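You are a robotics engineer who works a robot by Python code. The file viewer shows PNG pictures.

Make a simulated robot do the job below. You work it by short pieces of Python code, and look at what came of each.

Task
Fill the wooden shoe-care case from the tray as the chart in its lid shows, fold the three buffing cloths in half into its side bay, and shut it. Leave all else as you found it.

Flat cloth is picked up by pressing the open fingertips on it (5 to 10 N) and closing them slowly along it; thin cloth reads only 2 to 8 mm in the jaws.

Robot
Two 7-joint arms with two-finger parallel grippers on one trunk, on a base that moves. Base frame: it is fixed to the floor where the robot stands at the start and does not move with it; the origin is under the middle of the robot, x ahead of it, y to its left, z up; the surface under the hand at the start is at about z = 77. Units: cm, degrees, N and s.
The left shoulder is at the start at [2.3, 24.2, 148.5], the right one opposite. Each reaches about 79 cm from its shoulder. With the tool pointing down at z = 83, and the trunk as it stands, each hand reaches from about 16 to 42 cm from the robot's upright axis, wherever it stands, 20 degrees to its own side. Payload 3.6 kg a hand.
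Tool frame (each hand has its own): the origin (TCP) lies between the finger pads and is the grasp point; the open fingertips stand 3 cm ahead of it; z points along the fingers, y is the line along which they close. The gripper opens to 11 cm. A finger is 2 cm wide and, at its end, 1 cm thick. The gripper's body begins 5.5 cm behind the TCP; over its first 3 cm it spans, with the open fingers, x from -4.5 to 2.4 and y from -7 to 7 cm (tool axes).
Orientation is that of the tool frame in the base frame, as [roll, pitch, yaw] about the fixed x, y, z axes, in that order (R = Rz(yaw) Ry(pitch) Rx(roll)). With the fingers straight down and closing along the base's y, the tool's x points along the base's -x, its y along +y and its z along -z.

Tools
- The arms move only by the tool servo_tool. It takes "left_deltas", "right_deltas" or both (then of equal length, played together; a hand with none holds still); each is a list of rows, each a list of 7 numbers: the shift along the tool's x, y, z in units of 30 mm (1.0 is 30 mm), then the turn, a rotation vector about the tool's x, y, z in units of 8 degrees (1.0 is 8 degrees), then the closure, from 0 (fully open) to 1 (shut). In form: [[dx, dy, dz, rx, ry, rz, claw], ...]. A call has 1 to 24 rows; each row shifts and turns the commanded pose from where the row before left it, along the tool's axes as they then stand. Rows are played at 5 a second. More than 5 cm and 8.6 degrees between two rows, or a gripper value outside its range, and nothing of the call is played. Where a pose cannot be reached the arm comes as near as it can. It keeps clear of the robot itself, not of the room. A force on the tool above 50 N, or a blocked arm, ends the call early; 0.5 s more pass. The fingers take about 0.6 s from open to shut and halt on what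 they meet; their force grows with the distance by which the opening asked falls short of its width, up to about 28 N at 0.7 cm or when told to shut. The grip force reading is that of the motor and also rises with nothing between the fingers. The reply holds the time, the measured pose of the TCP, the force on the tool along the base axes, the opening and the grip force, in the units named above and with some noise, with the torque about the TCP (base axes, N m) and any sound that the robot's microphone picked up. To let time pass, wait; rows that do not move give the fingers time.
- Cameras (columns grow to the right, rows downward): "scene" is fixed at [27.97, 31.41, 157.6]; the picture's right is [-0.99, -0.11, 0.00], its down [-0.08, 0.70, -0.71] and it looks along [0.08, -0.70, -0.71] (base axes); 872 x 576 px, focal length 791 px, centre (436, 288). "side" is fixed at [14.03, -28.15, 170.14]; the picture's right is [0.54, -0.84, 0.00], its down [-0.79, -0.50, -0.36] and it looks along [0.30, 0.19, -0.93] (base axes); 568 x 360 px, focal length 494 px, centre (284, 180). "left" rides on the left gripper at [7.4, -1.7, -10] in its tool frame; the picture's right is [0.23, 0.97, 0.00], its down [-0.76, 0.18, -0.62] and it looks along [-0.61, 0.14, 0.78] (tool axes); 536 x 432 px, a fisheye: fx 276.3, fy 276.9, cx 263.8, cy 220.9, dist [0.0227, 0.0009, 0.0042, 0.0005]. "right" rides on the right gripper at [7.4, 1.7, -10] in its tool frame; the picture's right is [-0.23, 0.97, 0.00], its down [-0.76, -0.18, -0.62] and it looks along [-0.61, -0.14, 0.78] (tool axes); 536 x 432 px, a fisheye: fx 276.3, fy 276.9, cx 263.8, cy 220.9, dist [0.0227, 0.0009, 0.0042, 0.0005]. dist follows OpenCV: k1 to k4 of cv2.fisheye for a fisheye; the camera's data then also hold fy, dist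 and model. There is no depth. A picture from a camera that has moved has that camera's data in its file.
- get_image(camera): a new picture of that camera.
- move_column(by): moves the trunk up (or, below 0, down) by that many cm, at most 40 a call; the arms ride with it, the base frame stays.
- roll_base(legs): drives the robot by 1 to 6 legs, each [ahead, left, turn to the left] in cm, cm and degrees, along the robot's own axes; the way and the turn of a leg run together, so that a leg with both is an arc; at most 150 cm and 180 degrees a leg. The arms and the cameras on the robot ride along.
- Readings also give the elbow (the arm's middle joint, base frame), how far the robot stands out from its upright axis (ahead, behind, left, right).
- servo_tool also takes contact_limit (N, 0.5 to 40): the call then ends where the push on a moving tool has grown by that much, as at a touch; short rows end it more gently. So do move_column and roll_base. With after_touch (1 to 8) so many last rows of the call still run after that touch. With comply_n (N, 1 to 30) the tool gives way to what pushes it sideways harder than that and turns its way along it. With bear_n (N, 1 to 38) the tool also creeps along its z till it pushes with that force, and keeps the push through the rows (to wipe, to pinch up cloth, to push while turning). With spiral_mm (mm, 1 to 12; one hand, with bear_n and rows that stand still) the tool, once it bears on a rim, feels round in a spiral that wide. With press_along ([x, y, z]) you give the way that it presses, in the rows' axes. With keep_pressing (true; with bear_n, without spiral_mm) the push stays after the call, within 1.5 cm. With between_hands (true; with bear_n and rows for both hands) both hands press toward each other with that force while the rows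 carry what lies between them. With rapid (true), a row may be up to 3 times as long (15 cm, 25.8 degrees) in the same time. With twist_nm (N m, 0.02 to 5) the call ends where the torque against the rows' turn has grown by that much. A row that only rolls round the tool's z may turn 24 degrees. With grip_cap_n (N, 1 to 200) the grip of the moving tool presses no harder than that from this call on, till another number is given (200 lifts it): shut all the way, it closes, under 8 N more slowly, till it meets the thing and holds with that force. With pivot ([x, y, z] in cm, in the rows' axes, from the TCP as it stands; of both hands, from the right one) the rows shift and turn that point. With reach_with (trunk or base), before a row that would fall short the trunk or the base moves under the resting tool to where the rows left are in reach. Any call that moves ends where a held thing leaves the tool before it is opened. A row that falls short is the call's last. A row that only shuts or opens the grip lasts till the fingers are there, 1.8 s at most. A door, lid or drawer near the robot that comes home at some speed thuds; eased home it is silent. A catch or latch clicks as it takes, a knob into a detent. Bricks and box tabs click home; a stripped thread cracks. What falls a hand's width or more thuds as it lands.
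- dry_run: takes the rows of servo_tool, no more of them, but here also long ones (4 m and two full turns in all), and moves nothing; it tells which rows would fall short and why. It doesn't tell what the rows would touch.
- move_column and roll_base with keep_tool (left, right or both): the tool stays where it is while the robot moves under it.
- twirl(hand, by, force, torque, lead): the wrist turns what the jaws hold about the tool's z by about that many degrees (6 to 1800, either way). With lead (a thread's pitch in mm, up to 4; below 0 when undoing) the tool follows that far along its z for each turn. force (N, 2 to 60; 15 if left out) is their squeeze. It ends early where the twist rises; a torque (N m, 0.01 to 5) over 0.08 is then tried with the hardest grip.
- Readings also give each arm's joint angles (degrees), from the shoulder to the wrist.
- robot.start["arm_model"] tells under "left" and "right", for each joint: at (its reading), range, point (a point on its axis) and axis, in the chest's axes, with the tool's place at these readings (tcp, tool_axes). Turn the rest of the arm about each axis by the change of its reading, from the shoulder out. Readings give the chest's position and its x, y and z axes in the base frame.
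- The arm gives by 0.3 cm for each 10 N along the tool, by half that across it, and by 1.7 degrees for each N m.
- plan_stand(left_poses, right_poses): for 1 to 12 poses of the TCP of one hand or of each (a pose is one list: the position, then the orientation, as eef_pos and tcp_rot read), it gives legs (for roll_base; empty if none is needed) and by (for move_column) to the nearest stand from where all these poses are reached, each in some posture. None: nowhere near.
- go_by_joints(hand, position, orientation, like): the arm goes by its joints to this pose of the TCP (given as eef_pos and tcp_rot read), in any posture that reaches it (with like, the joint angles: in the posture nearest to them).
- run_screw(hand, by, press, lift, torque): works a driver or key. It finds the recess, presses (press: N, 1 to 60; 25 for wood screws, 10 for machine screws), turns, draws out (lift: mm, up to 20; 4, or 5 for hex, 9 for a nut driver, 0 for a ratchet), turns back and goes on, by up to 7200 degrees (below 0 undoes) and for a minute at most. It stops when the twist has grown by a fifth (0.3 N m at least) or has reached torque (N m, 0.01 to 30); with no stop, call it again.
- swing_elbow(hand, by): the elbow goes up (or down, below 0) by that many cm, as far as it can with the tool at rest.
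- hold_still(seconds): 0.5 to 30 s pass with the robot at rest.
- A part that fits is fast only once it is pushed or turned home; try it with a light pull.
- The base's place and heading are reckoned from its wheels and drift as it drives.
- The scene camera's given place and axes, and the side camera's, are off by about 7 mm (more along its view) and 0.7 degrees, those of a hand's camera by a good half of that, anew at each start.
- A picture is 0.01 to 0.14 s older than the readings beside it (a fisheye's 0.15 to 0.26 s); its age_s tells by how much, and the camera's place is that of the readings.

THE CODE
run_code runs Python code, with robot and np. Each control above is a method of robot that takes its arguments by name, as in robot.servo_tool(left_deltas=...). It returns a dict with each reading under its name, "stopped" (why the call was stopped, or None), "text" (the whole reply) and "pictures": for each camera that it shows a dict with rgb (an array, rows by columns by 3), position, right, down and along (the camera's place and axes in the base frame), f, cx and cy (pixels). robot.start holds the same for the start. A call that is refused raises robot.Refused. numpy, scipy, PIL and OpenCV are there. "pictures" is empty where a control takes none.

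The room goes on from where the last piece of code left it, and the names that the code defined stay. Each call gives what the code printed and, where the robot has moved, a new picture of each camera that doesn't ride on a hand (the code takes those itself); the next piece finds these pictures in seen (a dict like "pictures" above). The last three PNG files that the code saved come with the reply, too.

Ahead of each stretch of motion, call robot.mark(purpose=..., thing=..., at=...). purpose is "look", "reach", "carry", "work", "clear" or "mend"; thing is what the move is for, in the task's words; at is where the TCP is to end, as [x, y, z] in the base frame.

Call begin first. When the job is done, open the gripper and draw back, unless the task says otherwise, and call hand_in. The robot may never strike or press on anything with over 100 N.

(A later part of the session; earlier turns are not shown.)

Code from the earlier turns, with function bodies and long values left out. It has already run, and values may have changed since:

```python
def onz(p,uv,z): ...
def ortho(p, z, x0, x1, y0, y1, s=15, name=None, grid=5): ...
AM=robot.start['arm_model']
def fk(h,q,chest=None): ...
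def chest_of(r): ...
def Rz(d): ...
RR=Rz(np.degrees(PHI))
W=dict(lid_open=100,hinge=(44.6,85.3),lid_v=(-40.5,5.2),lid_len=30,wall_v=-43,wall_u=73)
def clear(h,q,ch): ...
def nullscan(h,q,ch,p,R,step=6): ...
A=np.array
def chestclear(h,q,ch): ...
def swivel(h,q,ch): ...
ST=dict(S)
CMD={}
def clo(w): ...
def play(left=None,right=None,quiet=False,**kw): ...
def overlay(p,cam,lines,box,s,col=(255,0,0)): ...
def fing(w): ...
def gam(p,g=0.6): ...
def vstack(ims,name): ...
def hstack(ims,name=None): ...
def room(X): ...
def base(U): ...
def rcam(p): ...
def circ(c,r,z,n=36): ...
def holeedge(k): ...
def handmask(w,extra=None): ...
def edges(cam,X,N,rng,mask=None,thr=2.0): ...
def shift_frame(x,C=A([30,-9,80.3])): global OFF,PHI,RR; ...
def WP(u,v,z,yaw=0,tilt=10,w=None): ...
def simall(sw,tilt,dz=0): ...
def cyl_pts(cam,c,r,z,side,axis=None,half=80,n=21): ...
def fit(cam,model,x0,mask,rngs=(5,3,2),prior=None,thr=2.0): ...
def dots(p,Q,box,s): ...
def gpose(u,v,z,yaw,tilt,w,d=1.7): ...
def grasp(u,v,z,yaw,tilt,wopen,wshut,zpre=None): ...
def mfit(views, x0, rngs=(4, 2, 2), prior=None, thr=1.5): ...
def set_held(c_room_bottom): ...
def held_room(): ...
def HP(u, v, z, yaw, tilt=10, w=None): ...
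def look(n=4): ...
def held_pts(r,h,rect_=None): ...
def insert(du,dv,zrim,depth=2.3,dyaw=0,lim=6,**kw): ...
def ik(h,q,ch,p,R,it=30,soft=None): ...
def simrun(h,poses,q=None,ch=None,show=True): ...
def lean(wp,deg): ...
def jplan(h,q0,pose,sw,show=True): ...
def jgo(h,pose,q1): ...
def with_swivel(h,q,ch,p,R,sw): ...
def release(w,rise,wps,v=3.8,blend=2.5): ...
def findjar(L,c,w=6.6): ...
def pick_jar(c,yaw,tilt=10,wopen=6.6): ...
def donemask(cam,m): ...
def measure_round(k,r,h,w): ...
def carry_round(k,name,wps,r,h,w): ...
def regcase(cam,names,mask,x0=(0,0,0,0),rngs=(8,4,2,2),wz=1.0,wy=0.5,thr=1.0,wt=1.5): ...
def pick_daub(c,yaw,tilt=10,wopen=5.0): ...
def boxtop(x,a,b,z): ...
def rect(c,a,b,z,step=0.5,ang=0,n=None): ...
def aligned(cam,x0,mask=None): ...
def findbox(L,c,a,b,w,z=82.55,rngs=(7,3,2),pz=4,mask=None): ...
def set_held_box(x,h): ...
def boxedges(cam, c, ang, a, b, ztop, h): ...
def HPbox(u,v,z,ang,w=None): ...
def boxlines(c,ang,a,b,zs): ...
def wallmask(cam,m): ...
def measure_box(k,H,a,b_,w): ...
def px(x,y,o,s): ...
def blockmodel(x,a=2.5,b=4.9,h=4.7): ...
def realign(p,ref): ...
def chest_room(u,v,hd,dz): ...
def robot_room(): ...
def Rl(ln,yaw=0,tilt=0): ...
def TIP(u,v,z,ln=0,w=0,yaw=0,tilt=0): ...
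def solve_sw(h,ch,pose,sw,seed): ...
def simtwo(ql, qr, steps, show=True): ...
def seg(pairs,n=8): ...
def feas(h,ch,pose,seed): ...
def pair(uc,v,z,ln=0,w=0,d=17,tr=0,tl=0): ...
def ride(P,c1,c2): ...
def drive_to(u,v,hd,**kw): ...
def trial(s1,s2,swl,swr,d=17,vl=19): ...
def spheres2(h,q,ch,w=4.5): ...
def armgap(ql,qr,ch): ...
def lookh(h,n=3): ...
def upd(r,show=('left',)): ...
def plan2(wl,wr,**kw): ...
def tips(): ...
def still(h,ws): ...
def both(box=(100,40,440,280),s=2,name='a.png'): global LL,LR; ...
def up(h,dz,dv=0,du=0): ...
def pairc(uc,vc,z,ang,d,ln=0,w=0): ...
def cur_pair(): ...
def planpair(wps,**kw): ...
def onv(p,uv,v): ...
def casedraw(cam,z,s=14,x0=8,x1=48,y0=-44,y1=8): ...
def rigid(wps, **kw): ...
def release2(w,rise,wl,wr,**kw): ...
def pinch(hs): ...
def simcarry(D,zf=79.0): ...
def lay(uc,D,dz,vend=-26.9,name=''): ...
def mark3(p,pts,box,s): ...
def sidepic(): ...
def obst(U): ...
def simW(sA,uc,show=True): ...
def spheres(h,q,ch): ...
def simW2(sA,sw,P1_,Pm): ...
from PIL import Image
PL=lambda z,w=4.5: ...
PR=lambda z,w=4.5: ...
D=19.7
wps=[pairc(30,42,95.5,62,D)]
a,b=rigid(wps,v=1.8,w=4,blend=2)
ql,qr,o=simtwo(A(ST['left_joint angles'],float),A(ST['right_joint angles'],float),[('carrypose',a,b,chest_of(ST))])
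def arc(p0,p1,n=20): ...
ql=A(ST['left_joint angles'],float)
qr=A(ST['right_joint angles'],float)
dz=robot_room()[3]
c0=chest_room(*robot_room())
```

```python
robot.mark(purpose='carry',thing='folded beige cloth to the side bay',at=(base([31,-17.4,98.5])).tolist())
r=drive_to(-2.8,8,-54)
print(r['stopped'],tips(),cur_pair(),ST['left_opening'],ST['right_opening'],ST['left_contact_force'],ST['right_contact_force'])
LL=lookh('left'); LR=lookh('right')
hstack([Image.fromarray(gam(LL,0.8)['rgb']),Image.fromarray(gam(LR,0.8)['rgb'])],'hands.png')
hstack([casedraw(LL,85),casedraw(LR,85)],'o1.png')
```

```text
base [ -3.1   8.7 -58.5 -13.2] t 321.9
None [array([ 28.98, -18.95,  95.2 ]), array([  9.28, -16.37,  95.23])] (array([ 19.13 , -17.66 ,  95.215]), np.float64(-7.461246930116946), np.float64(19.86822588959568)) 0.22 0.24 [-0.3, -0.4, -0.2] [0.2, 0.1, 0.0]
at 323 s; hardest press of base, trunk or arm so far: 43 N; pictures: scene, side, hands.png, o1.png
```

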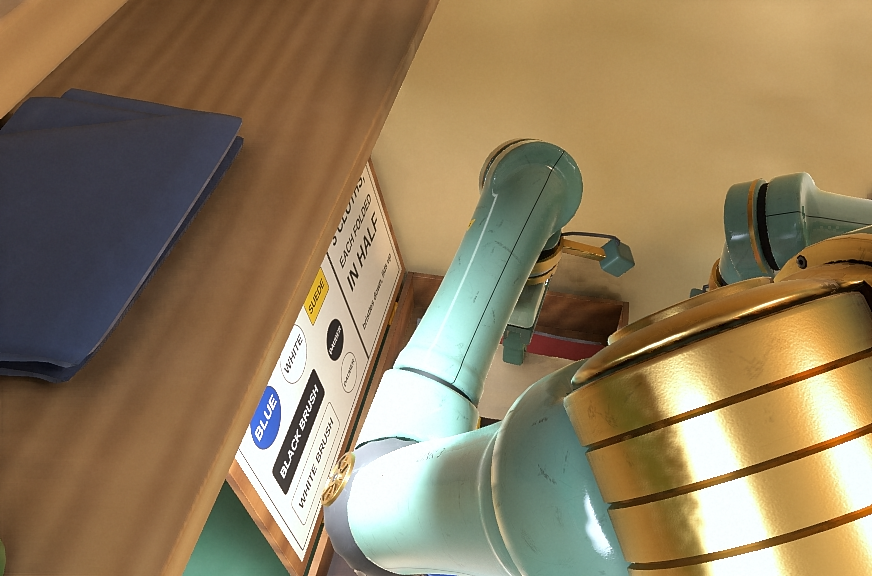

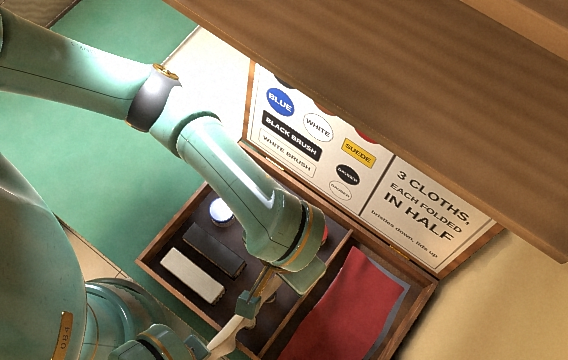

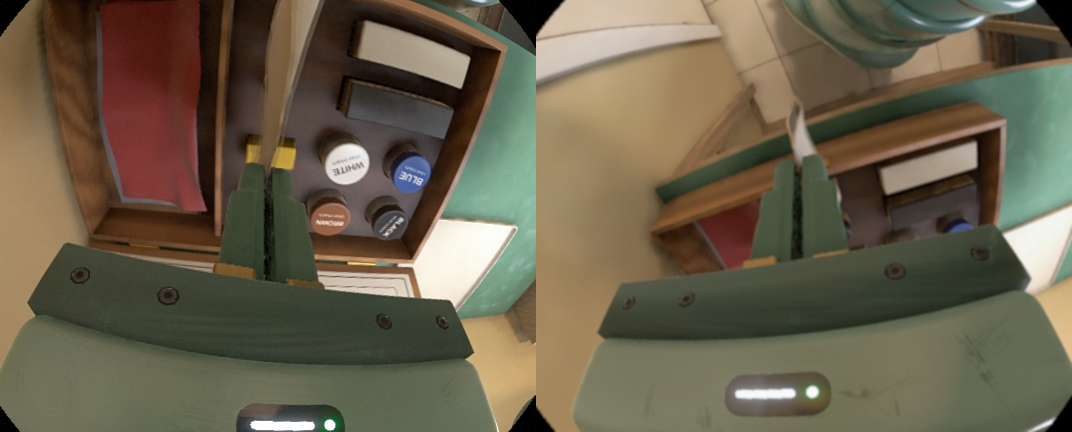

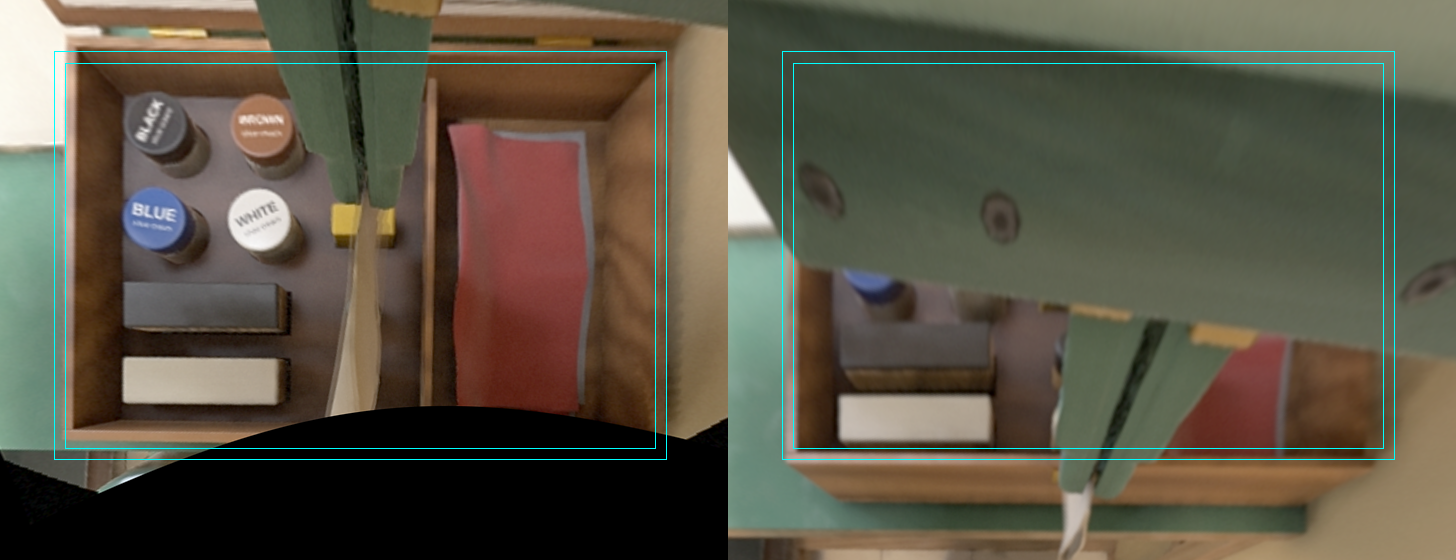

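```python
hstack([ortho(gam(LL,0.7),78.6,10,50,-44,-14,s=18),ortho(gam(LL,0.7),85,10,50,-44,-14,s=18),ortho(gam(LR,0.7),85,10,50,-44,-14,s=18)],'o1.png')
print(LL['position'].round(1),LR['position'].round(1))
D=19.7
wps=[pairc(25,-20.5,96,-5,D,6),pairc(29.9,-26,96,-2.8,D,15),pairc(29.9,-32.2,94.5,-2.6,D,21)]
a,b=rigid(wps,v=2.0,w=4,blend=3)
ql,qr,o=simtwo(A(ST['left_joint angles'],float),A(ST['right_joint angles'],float),[('over',a,b,chest_of(ST))])
def laywps(uc,D,dz,ang=-1.3,dv=0,vend=-26.9):
    return [pairc(uc,-36+dv,91.7+dz,ang-0.3,D,24),pairc(uc,-37.6+dv,89.2+dz,ang,D,25),pairc(uc,-31.6+dv,85.1+dz,ang,D,20),pairc(uc,vend-1.1+dv,81.3+dz,ang,D,16),pairc(uc,vend+dv,79.0+dz,ang,D,15)]
s=seg([wps[-1]]+laywps(29.9,D,1.3,-2.2,-0.1),24)
simtwo(ql,qr,[('lay',*s,chest_of(ST))]); print(len(a))
```

```text
[ 21.6 -19.5 108.2] [  2.3 -13.6 108.3]
   over L [40, 13, -31, 72, 61, -95, 109] sw31 {'shelf': 2.7, 'lid': 3.2} R [50, 3, -72, 80, 67, -122, 52] sw51 {} e0.0/0.0 gap4.4
   lay L [35, 12, -35, 54, 52, -74, 95] sw34 {'shelf': 2.8, 'lid': 0.4, 'wallR': 1.0, 'case': 1.6} R [43, -4, -82, 56, 53, -90, 39] sw53 {'wallR': 1.8, 'case': 1.6} e0.0/0.0 gap4.4
11
at 323 s; hardest press of base, trunk or arm so far: 43 N; pictures: o1.png
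```

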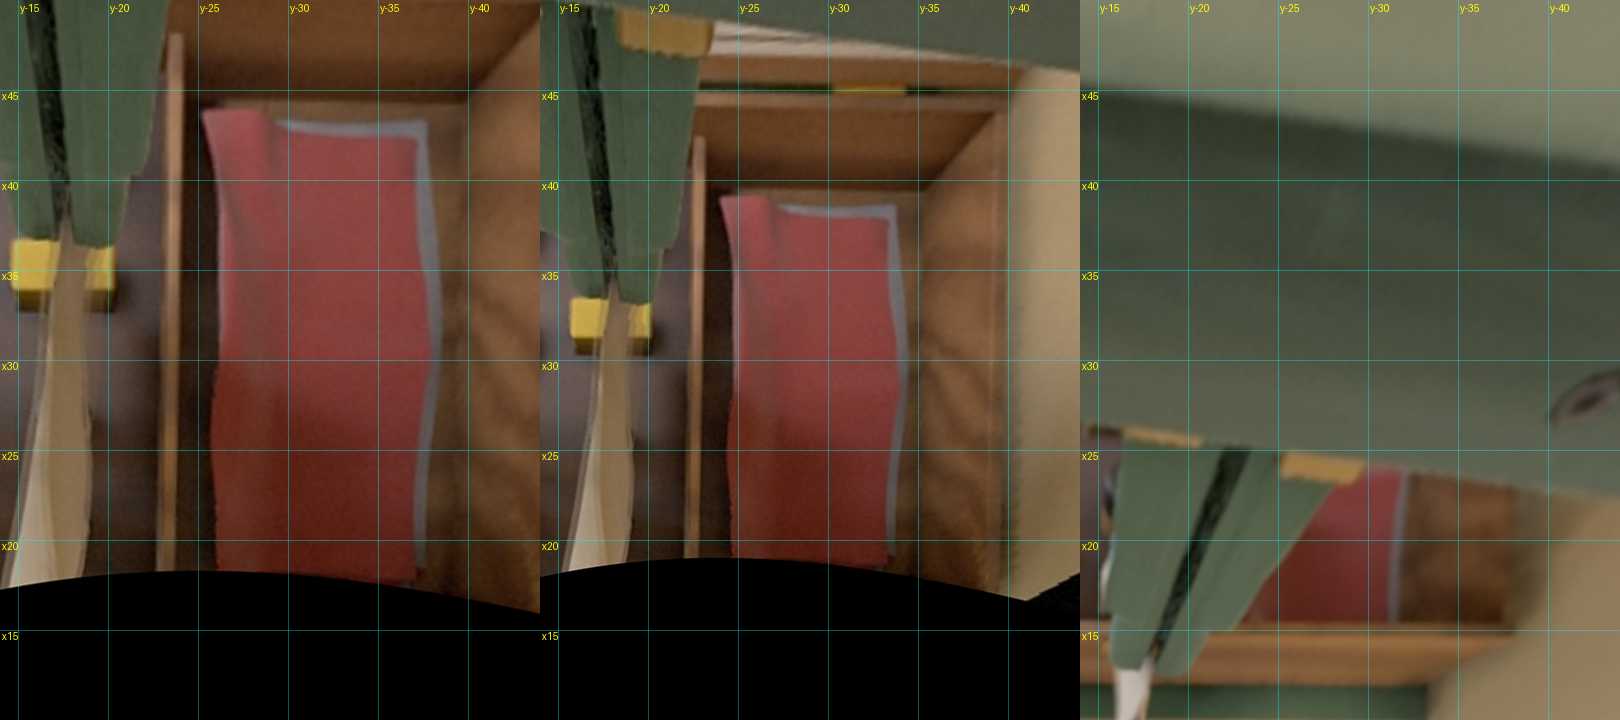

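```python
W['hinge']=(44.9,85.5)
wps=[pairc(24.5,-20.5,96.3,-5,D,6),pairc(29.45,-26,96.3,-2.8,D,15),pairc(29.45,-32.2,94.8,-2.6,D,21)]
a,b=rigid(wps,v=2.0,w=4,blend=3)
ql,qr,o=simtwo(A(ST['left_joint angles'],float),A(ST['right_joint angles'],float),[('over',a,b,chest_of(ST))])
if o[0][0]['shelf']>2.2 and o[0][0]['lid']>1:
    robot.mark(purpose='carry',thing='folded beige cloth over the side bay',at=a[-1][0].tolist())
    r=play(left=a,right=b)
    print(tips(),cur_pair())
    LL=lookh('left'); LR=lookh('right')
    hstack([Image.fromarray(gam(LL,0.7)['rgb']),Image.fromarray(gam(LR,0.7)['rgb'])],'hands.png')
    hstack([casedraw(LL,85),casedraw(LR,85)],'o1.png')
    both((60,0,500,290),2)
```

```text
over L [40, 13, -31, 73, 61, -96, 110] sw31 {'shelf': 2.5} R [50, 4, -72, 82, 68, -124, 53] sw51 {} e0.0/0.0 gap4.4
left t 326.1 pos [35.69, -35.97, 97.6] rot [-158.8, 0.0, 171.5] F [-0.2, -0.4, -0.5] open 0.22 28.1
   q [40, 13, -32, 74, 61, -96, 110] elb [35.0, -0.0, 112.0] sw 31 {'shelf': 2.8, 'lid': 4.2, 'wallR': 5.2} cmd err [ 0.04  0.05 -0.  ]
right t 326.1 pos [16.35, -33.02, 97.68] rot [-159.2, -0.1, 171.6] F [-0.1, 0.4, 0.2] open 0.24 27.8
   q [50, 4, -72, 82, 69, -124, 54] elb [-12.0, -27.0, 115.0] sw 52 {} cmd err [0.19 0.15 0.08]
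[array([ 39.32, -32.6 ,  94.8 ]), array([ 19.78, -31.58,  94.88])] (array([ 29.55, -32.09,  94.84]), np.float64(-2.9881626944765483), np.float64(19.56660420205816))
at 326 s; hardest press of base, trunk or arm so far: 43 N; pictures: scene, side, hands.png, o1.png, a.png
```

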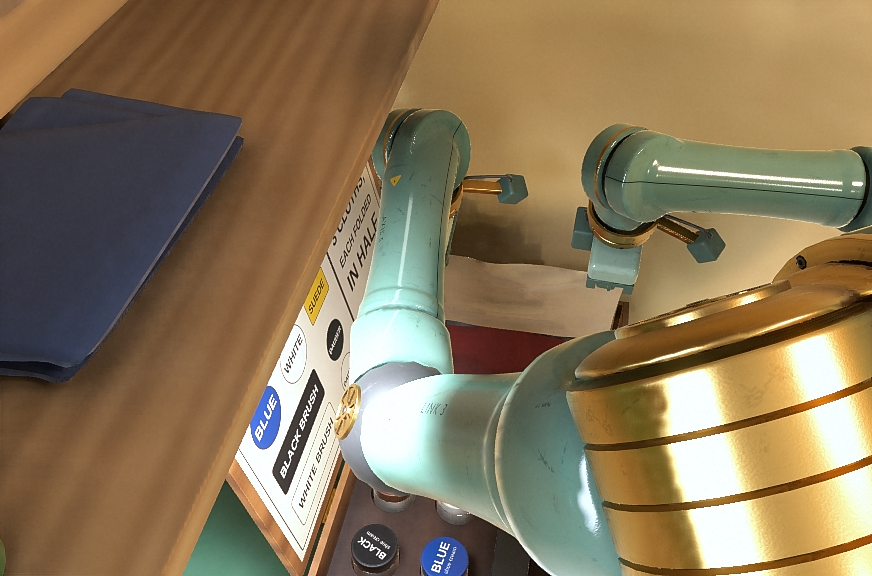

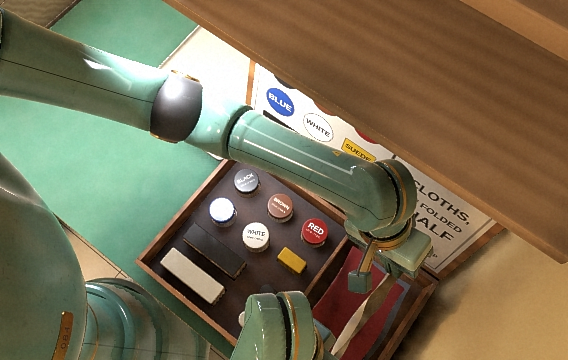

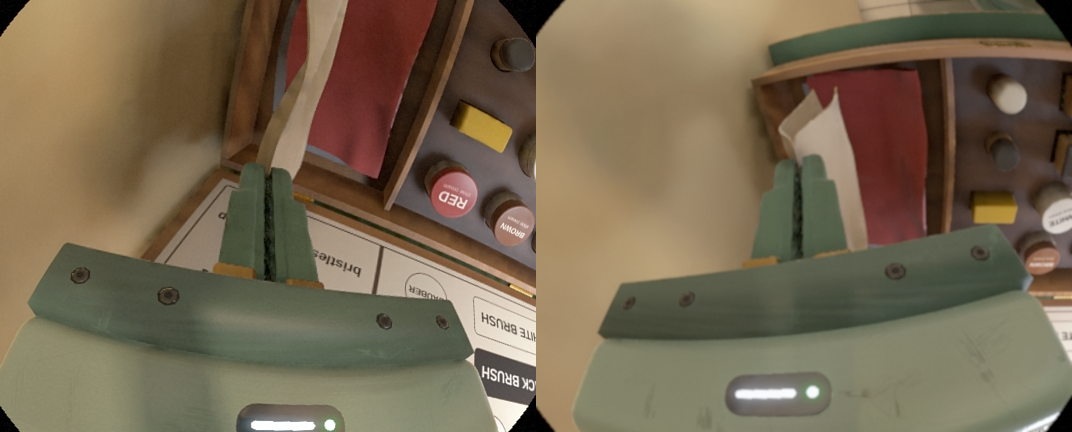

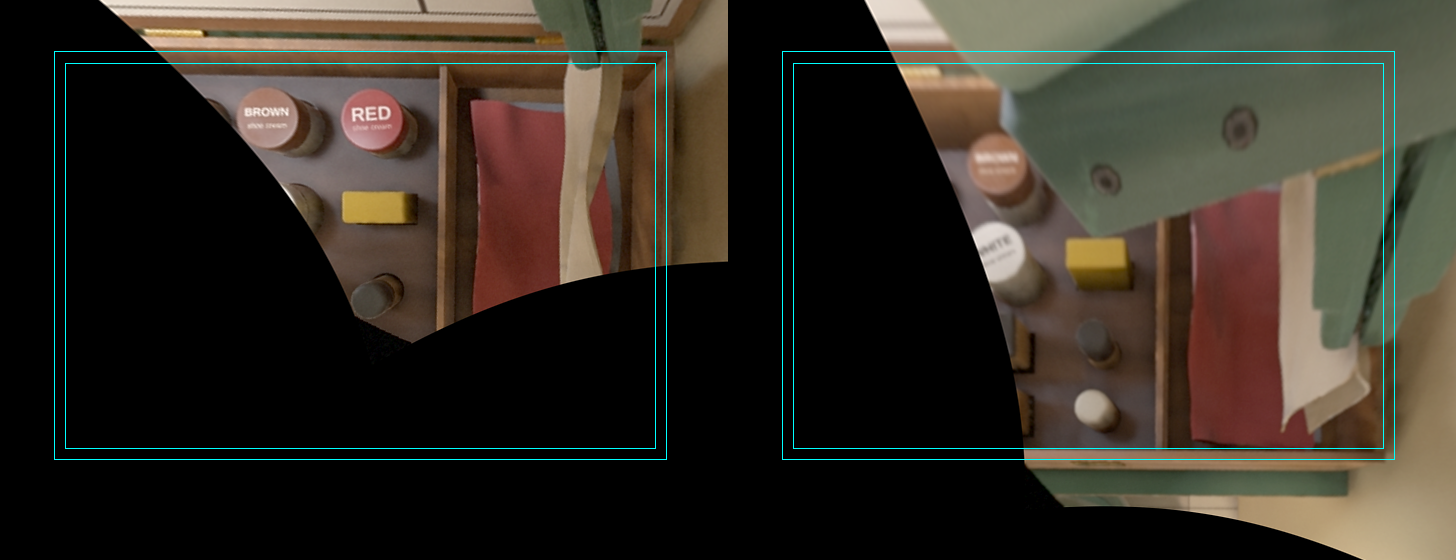

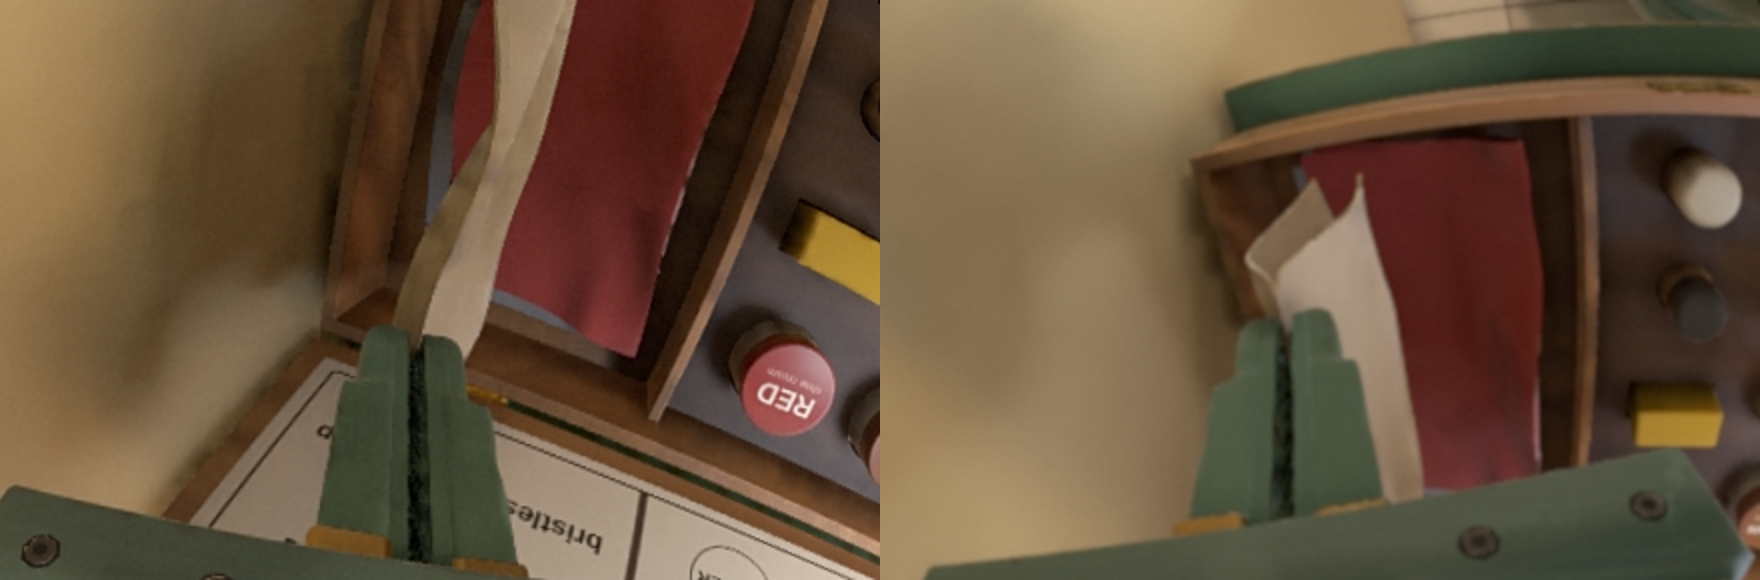

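```python
print(LL['position'].round(2),LR['position'].round(2))
for z in (82,83,85,90,94): print(z,onz(LL,(293,179),z).round(1) if True else '')
im=Image.fromarray(gam(LL,0.6)['rgb']).crop((220,100,360,220)).resize((980,840),Image.BICUBIC)
sp=sidepic(); im2=Image.fromarray(gam(sp,0.7)['rgb']).crop((310,230,450,350)).resize((980,840),Image.BICUBIC)
hstack([im,im2],'a.png')
```

```text
[ 32.1  -29.15 107.56] [ 12.73 -25.05 106.51]
82 [ 45.3 -33.   82. ]
83 [ 44.7 -32.9  83. ]
85 [ 43.7 -32.6  85. ]
90 [ 41.1 -31.8  90. ]
94 [ 39.1 -31.2  94. ]
at 326 s; hardest press of base, trunk or arm so far: 43 N; pictures: a.png
```

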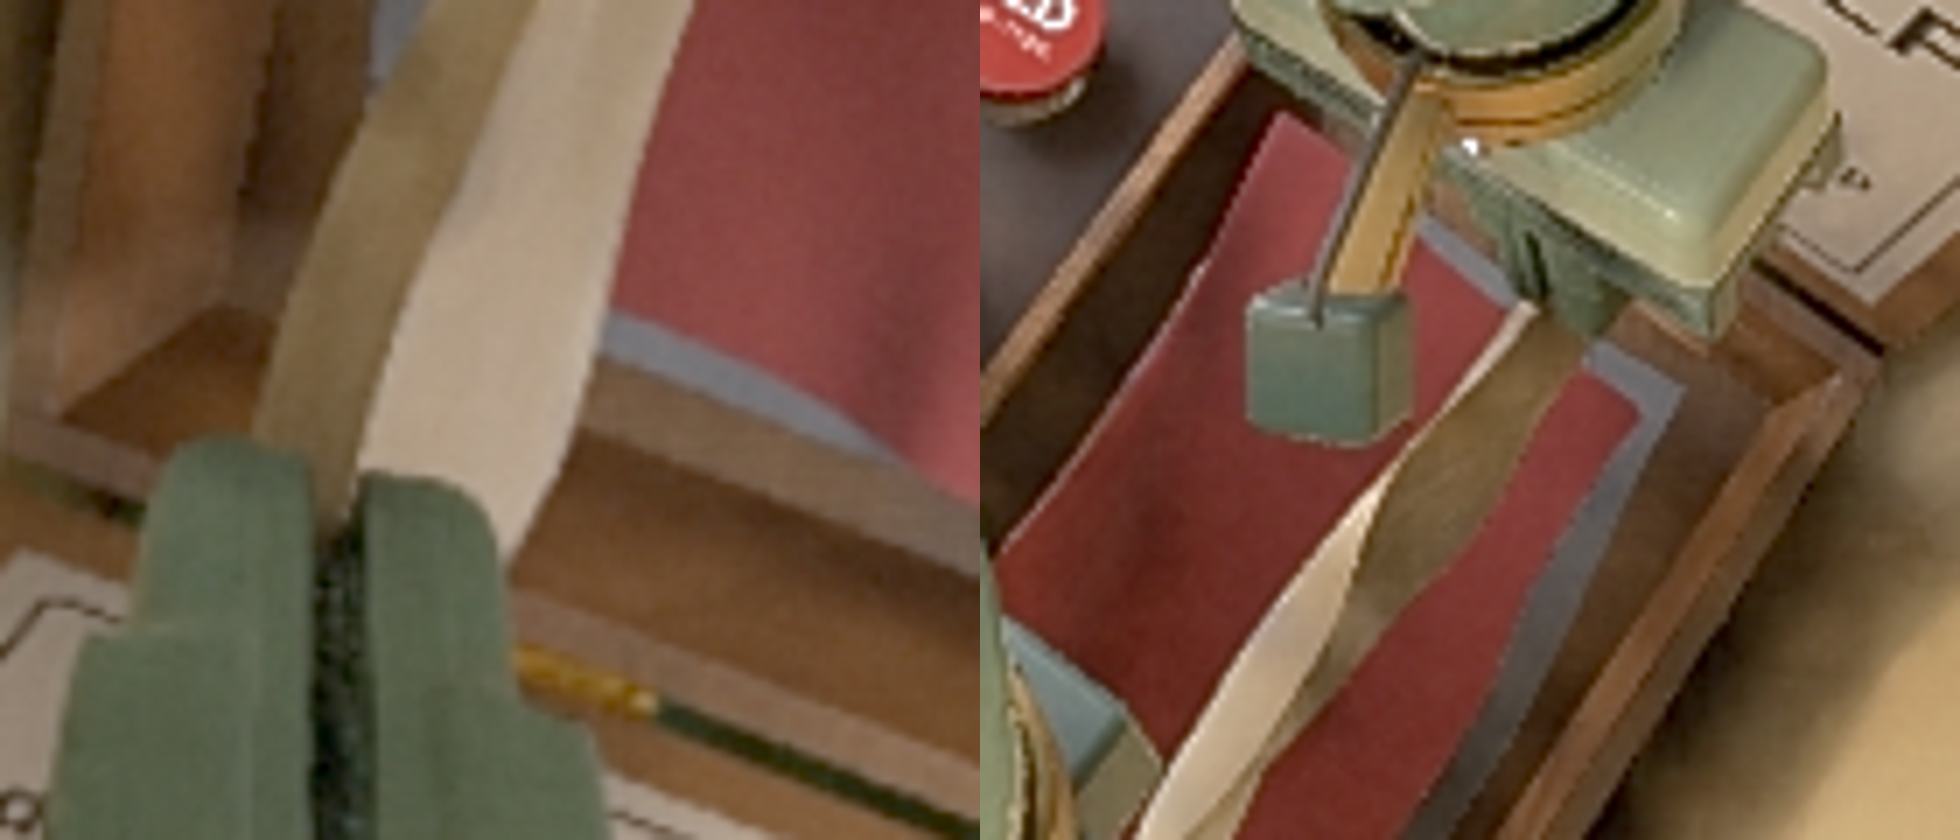

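```python
print(onz(LL,(300,167),83).round(1))
t0=ST['time_s']
lay(29.3,19.7,1.3,vend=-27.1,name='beige')
print('moved',ST['time_s']-t0)
```

```text
[ 43.2 -32.5  83. ]
   lay L [34, 12, -36, 55, 52, -74, 98] sw34 {'shelf': 2.8, 'lid': 1.6, 'wallR': 1.2, 'case': 1.6} R [43, -2, -81, 59, 53, -91, 38] sw53 {'wallR': 1.7, 'case': 1.6} e0.0/0.0 gap4.4
left t 335.5 pos [36.05, -30.95, 83.18] rot [-165.1, 0.0, 173.0] F [-0.1, -0.3, 0.2] open 0.22 28.0
   q [34, 11, -35, 55, 51, -75, 97] elb [33.0, 1.0, 110.0] sw 33 {'shelf': 4.8, 'lid': 1.6, 'case': 1.6} cmd err [ 0.07  0.05 -0.02]
right t 335.5 pos [16.63, -28.47, 83.26] rot [-164.9, 0.0, 173.1] F [-0.2, 0.1, 0.6] open 0.24 28.5
   q [42, -3, -79, 58, 52, -91, 38] elb [-10.0, -22.0, 112.0] sw 51 {'case': 1.7} cmd err [0.2  0.12 0.06]
[array([ 39.21, -27.26,  80.28]), array([ 19.64, -26.74,  80.36])]
moved 9.399999999999977
at 335 s; hardest press of base, trunk or arm so far: 43 N; pictures: scene, side, a.png
```

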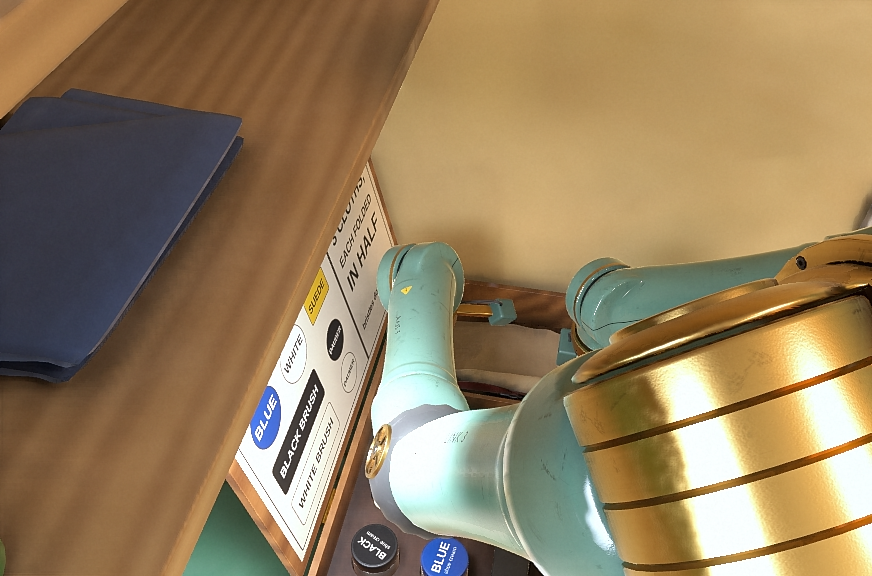

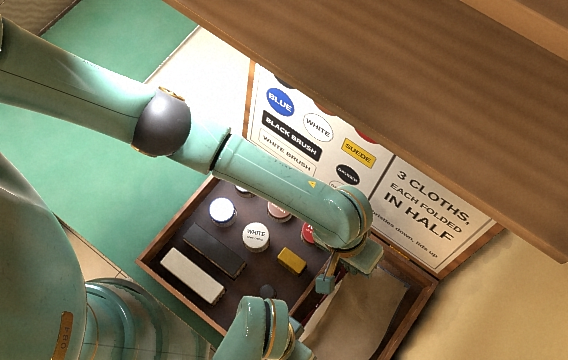

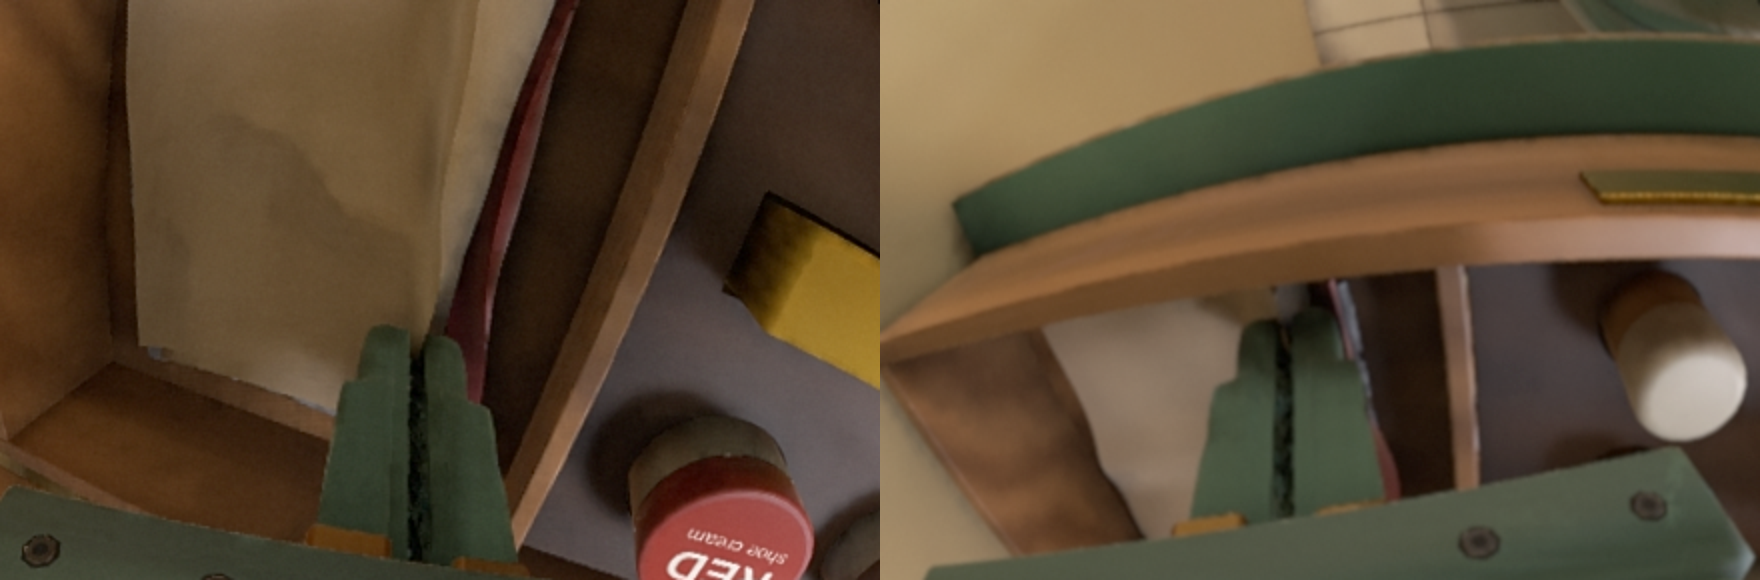

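```python
am=robot.start['arm_model']['left']
print(am if len(str(am))<2500 else str(am)[:2500])
ch=chest_of(ST); t,Rt,pts,axs=fk('left',A(ST['left_joint angles'],float),ch)
print(room(A(pts)).round(1), room(t).round(1))
```

```text
{'at': [63.14, 7.65, -94.08, 104.59, 96.84, -109.41, 133.36], 'range': [[-66.0, 170.0], [-23.0, 147.0], [-147.0, 147.0], [2.0, 144.0], [-164.0, 164.0], [-164.0, 164.0], [-172.0, 172.0]], 'point': [[1.96, 17.38, 0.02], [1.96, 24.18, 0.02], [10.24, 25.43, -4.17], [29.81, 25.46, -14.3], [31.08, 15.98, -15.72], [28.36, -3.41, -15.85], [28.43, -3.39, -21.35]], 'axis': [[0.0, -1.0, 0.0001], [0.4515, 0.0001, 0.8923], [-0.8843, -0.1331, 0.4475], [-0.4589, 0.0705, -0.8857], [0.1391, 0.9903, 0.0067], [-0.6376, 0.5913, 0.4938], [-0.0137, -0.0039, 0.9999]], 'slides': [False, False, False, False, False, False, False], 'tcp': [28.62, -3.34, -34.85], 'tool_axes': [[-0.9999, -0.002, -0.0137], [-0.0021, 1.0, 0.0039], [0.0137, 0.0039, -0.9999]]}
[[ 13.5  14.9 135.2]
 [ 19.3  18.5 135.2]
 [ 23.4  15.3 127.3]
 [ 32.6   5.3 110. ]
 [ 35.5  -2.8 105.6]
 [ 39.3 -21.6 101.6]
 [ 39.2 -23.   96.2]] [ 39.2 -26.5  83.2]
at 335 s; hardest press of base, trunk or arm so far: 43 N; pictures: none, as the robot has not moved
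```

```python
LID={'vE':3.6}
def lidframe(th):
    a=np.radians(th); return A([-np.cos(a),0,np.sin(a)]),A([np.sin(a),0,np.cos(a)])
def LP(th,s=26,ins=1.8,beta=0,alpha=0,cam=1,w=3.0,noff=0.5):
    # tip centre at radial s, 'ins' inside the left edge, noff off the lid's inner face
    r,n=lidframe(th); b=np.radians(beta); al=np.radians(alpha)
    z0=A([0,-1,0])*np.cos(al)-r*np.sin(al); x0=(r*np.cos(al)-A([0,1,0])*np.sin(al))*cam
    z=z0*np.cos(b)-n*np.sin(b); R=np.stack([x0,np.cross(z,x0),z],1)
    tip=A([W['hinge'][0],LID['vE']-ins,W['hinge'][1]])+r*s+n*noff
    R=RR@R; return (base(tip)-3*R[:,2],R,clo(w))
rng=np.random.default_rng(0); lim=A(AM['left']['range'])
def postures(pose,ch,n=14):
    out=[]
    for i in range(n):
        q,e=ik('left',rng.uniform(lim[:,0]*0.8,lim[:,1]*0.8),ch,pose[0],pose[1],120)
        if e<0.1 and all(np.abs(q-x).max()>25 for x in out): out.append(q)
    return out
def arcsim(q,ch,kw,show=True):
    worst={};em=0;qs=[]
    old=W['lid_open']
    for th in np.linspace(102,2,26):
        W['lid_open']=th; k=kw(th); p=LP(th,**k)
        q,e=ik('left',q,ch,p[0],p[1],soft=(25,0.8)); em=max(em,e); qs.append(q)
        c=clear('left',q,ch); c['chest']=round(chestclear('left',q,ch),1)
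        for k_,v in c.items(): worst[k_]=min(worst.get(k_,99),v)
    W['lid_open']=old
    return A(qs),worst,em
import time; t=time.time()
ch=chest_of(ST)
for cam in(1,-1):
  for al in (0,20):
    kw=lambda th:dict(cam=cam,alpha=al,beta=np.interp(th,[2,30],[30,0]),s=25)
    for q in postures(LP(102,**kw(102)),ch):
        qs,wo,em=arcsim(q,ch,kw)
        print(cam,al,q.round().astype(int).tolist(),'sw%.0f'%swivel('left',q,ch),'->',qs[-1].round().astype(int).tolist(),'e%.1f'%em,{k:v for k,v in wo.items() if v<3})
print(time.time()-t)
```

```text
1 0 [5, 0, 70, 107, -134, 128, -106] sw-3 -> [-47, 36, -26, 115, -106, -11, -150] e7.4 {'shelf': 1.7, 'lid': 2.9, 'chest': -6.6}
1 0 [-51, 110, -29, 107, 45, 100, 158] sw173 -> [-48, 34, -24, 115, 62, 8, 32] e0.0 {'shelf': -10.4, 'chest': -0.2}
1 0 [-27, 22, 43, 107, -78, 73, -92] sw47 -> [-47, 36, -26, 115, -106, -11, -150] e6.6 {'shelf': 1.6, 'chest': -0.2}
1 20 [-18, 22, 51, 114, -113, 96, -77] sw34 -> [-53, 19, -23, 114, -94, -20, -163] e4.2 {'shelf': 1.2, 'chest': -3.9}
-1 0 [-61, 60, 27, 107, -151, -50, -117] sw107 -> [-22, 5, 21, 43, -161, -158, -163] e22.4 {'shelf': -7.2, 'table': -4.4}
-1 0 [-39, 34, 35, 106, -54, 58, 79] sw68 -> [-54, -3, 6, 115, -105, 41, -21] e0.0 {}
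-1 0 [51, 97, -110, 107, 36, 72, -1] sw143 -> [-32, 50, -49, 115, 82, 33, -170] e0.0 {'shelf': -10.7}
-1 0 [72, 99, -129, 107, -109, -68, -140] sw138 -> [63, 62, -128, 112, -159, -9, -166] e24.8 {'shelf': -10.7, 'lid': 2.6}
-1 20 [40, 107, -90, 114, 30, 44, 26] sw136 -> [-54, 15, -19, 114, 72, 15, -169] e1.2 {'shelf': -10.1, 'chest': -0.8}
-1 20 [101, 23, 130, 114, -1, -161, -92] sw-126 -> [18, -21, 126, 73, 95, -152, -170] e16.1 {'shelf': -10.7, 'lid': 2.6, 'table': -3.1, 'chest': -4.8}
-1 20 [-3, 11, 59, 114, 128, -123, -5] sw12 -> [-55, 13, -17, 114, 68, 12, -165] e2.4 {'shelf': 2.5, 'chest': -6.6}
3.029446601867676
at 335 s; hardest press of base, trunk or arm so far: 43 N; pictures: none, as the robot has not moved
```

```python
t=time.time(); res=[]
dz=robot_room()[3]
for (u,v,hd) in [(u,v,hd) for u in(-3,-10) for v in(8,16,26) for hd in(-58,-40,-20,0)]:
    ch=chest_room(u,v,hd,dz)
    for cam in(1,-1):
        kw=lambda th:dict(cam=cam,alpha=0,beta=np.interp(th,[2,30],[30,0]),s=25)
        p=LP(102,**kw(102)); seen_=[]
        for seed in ([20,20,-40,90,60,-80,0],[20,20,-40,90,60,-80,140],[20,20,-40,90,60,-80,-140],[20,30,-40,90,130,-80,60]):
            q,e=ik('left',seed,ch,p[0],p[1],120)
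            if e>0.1: continue
            for sw in (20,50):
                q2=min(nullscan('left',q,ch,p[0],p[1],8),key=lambda x:abs(swivel('left',x,ch)-sw))
                if any(np.abs(q2-x).max()<15 for x in seen_): continue
                seen_.append(q2)
                qs,wo,em=arcsim(q2,ch,kw)
                if em<0.3 and wo['shelf']>1.5 and wo['chest']>1: print((u,v,hd),cam,q2.round().astype(int).tolist(),'sw%.0f'%swivel('left',q2,ch),'->',qs[-1].round().astype(int).tolist(),'dq%.0f'%np.abs(np.diff(qs,axis=0)).max(),{k:v for k,v in wo.items() if v<3})
print(time.time()-t)
```

```text
(-3, 8, -40) -1 [-8, 38, 10, 99, 143, -61, -58] sw51 -> [-41, -7, 7, 114, 84, -64, -166] dq7 {'chest': 1.6}
(-3, 8, -40) -1 [1, 16, 28, 99, -104, 89, 91] sw19 -> [-42, 1, 0, 114, -125, 54, -14] dq8 {}
(-3, 8, -40) -1 [-8, 39, 9, 99, -68, 60, 89] sw52 -> [-41, 14, -9, 114, -118, 39, -3] dq9 {}
(-3, 8, -20) -1 [28, 35, -31, 82, 148, -59, -63] sw51 -> [-25, 11, -17, 108, 78, -59, -152] dq8 {}
(-3, 8, -20) -1 [22, 17, -4, 82, -100, 82, 89] sw20 -> [-23, 16, -22, 108, -130, 53, 1] dq8 {}
(-3, 8, -20) -1 [28, 35, -31, 82, -63, 59, 85] sw51 -> [-13, 32, -41, 108, -123, 32, 21] dq12 {}
(-3, 8, 0) 1 [51, 11, -51, 52, 155, -72, 114] sw48 -> [-6, 14, -37, 99, 81, -63, 33] dq8 {'chest': 1.3}
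(-3, 8, 0) -1 [52, 12, -54, 52, 158, -71, -68] sw50 -> [-6, 15, -38, 99, 81, -63, -147] dq8 {}
(-3, 16, -40) -1 [5, 39, -6, 97, -67, 47, 94] sw50 -> [-28, 15, -23, 110, -138, 31, 25] dq13 {}
(-3, 16, -20) -1 [38, 29, -44, 77, 148, -48, -69] sw52 -> [-11, 14, -37, 102, 63, -43, -137] dq9 {'chest': 2.5}
(-3, 16, -20) -1 [28, 13, -15, 77, -96, 69, 92] sw21 -> [-10, 15, -39, 102, -139, 42, 22] dq10 {'chest': 2.7}
(-3, 16, -20) -1 [38, 29, -44, 77, -57, 48, 86] sw52 -> [-1, 24, -54, 102, -141, 29, 44] dq15 {}
(-3, 16, 0) -1 [56, 1, -59, 41, 160, -66, -73] sw50 -> [5, 10, -54, 91, 72, -49, -139] dq10 {'chest': 2.0}
(-3, 26, -20) 1 [38, 5, -26, 63, -90, 58, -89] sw21 -> [5, 7, -54, 88, -150, 34, -135] dq12 {'chest': 1.1}
(-3, 26, -20) 1 [48, 17, -55, 63, -49, 41, -98] sw52 -> [5, 7, -54, 88, -150, 33, -134] dq12 {'chest': 1.3}
(-3, 26, -20) -1 [47, 16, -53, 63, -51, 42, 83] sw50 -> [9, 10, -60, 88, -152, 30, 55] dq21 {'chest': 2.2}
(-10, 8, -40) 1 [7, 40, 6, 82, 148, -70, 122] sw48 -> [-31, -4, 13, 110, 87, -73, 22] dq7 {'chest': 1.6}
(-10, 8, -40) -1 [6, 42, 3, 82, 151, -68, -60] sw51 -> [-31, -5, 13, 110, 87, -73, -158] dq7 {'chest': 1.5}
(-10, 8, -40) -1 [12, 22, 26, 82, -104, 93, 85] sw18 -> [-32, 3, 7, 110, -127, 63, -12] dq8 {}
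(-10, 8, -40) -1 [6, 43, 3, 82, -66, 67, 83] sw52 -> [-32, 21, -7, 110, -113, 42, 2] dq8 {}
(-10, 8, -20) 1 [43, 31, -37, 59, 158, -70, 114] sw52 -> [-15, 11, -14, 102, 84, -66, 31] dq7 {}
(-10, 8, -20) -1 [42, 29, -33, 59, 154, -72, -64] sw48 -> [-15, 10, -12, 102, 84, -67, -150] dq7 {}
(-10, 8, -20) -1 [37, 16, -5, 58, -100, 88, 78] sw19 -> [-13, 17, -20, 102, -127, 58, 0] dq7 {}
(-10, 8, -20) -1 [43, 31, -37, 58, -61, 71, 75] sw52 -> [-1, 35, -44, 102, -110, 33, 18] dq10 {}
(-10, 16, -58) -1 [-1, 20, 42, 92, -100, 84, 90] sw22 -> [-37, 1, 7, 112, -122, 44, 0] dq8 {'chest': 1.7}
(-10, 16, -58) -1 [-14, 37, 27, 92, -67, 61, 88] sw51 -> [-38, 6, 4, 112, -120, 38, 4] dq9 {}
(-10, 16, -40) 1 [18, 41, -12, 80, 148, -56, 115] sw51 -> [-23, 4, -5, 106, 74, -54, 32] dq8 {}
(-10, 16, -40) -1 [17, 39, -9, 80, 145, -58, -62] sw48 -> [-24, 2, -4, 106, 74, -56, -149] dq8 {'chest': 2.7}
(-10, 16, -40) -1 [18, 22, 12, 80, -97, 77, 90] sw21 -> [-23, 9, -9, 106, -132, 48, 9] dq8 {}
(-10, 16, -40) -1 [17, 39, -10, 80, -64, 57, 86] sw49 -> [-18, 24, -23, 106, -129, 32, 28] dq13 {}
(-10, 16, -20) 1 [49, 22, -43, 52, 156, -64, 110] sw49 -> [-3, 13, -32, 95, 74, -50, 40] dq8 {}
(-10, 16, -20) -1 [49, 22, -45, 52, 158, -63, -71] sw51 -> [-3, 14, -33, 95, 74, -49, -140] dq9 {}
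(-10, 16, -20) -1 [43, 11, -15, 51, -93, 77, 79] sw20 -> [-1, 16, -35, 95, -131, 47, 17] dq8 {}
(-10, 16, -20) -1 [49, 22, -43, 51, -59, 64, 75] sw49 -> [12, 27, -57, 95, -124, 27, 38] dq14 {}
(-10, 26, -58) -1 [7, 23, 26, 88, -97, 67, 97] sw22 -> [-23, 2, -4, 106, -140, 38, 23] dq10 {'chest': 1.5}
(-10, 26, -58) -1 [1, 40, 8, 88, -63, 46, 92] sw50 -> [-22, 10, -10, 106, -142, 31, 36] dq14 {}
(-10, 26, -40) 1 [33, 33, -27, 70, 145, -47, 111] sw48 -> [-7, 9, -25, 96, 56, -38, 52] dq10 {}
(-10, 26, -40) -1 [33, 34, -29, 70, 148, -46, -71] sw50 -> [-7, 8, -25, 96, 56, -39, -129] dq10 {}
(-10, 26, -40) -1 [28, 18, -1, 70, -96, 65, 92] sw19 -> [-7, 9, -25, 96, -144, 39, 32] dq10 {'chest': 2.9}
(-10, 26, -40) -1 [33, 34, -29, 70, -56, 46, 85] sw50 -> [-2, 17, -36, 96, -147, 30, 50] dq18 {}
(-10, 26, -20) 1 [60, 4, -49, 26, 162, -65, 101] sw47 -> [11, 6, -47, 81, 63, -38, 50] dq15 {'chest': 2.8}
(-10, 26, -20) -1 [60, 4, -49, 26, 162, -65, -79] sw47 -> [11, 6, -47, 81, 64, -39, -130] dq15 {'chest': 2.8}
(-10, 26, -20) -1 [57, 0, -25, 26, -82, 70, 68] sw22 -> [13, 8, -51, 81, -135, 35, 35] dq15 {'chest': 2.8}
(-10, 26, -20) -1 [60, 4, -50, 26, -52, 65, 65] sw48 -> [24, 14, -68, 81, -134, 23, 56] dq19 {}
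18.892816305160522
at 335 s; hardest press of base, trunk or arm so far: 43 N; pictures: none, as the robot has not moved
```

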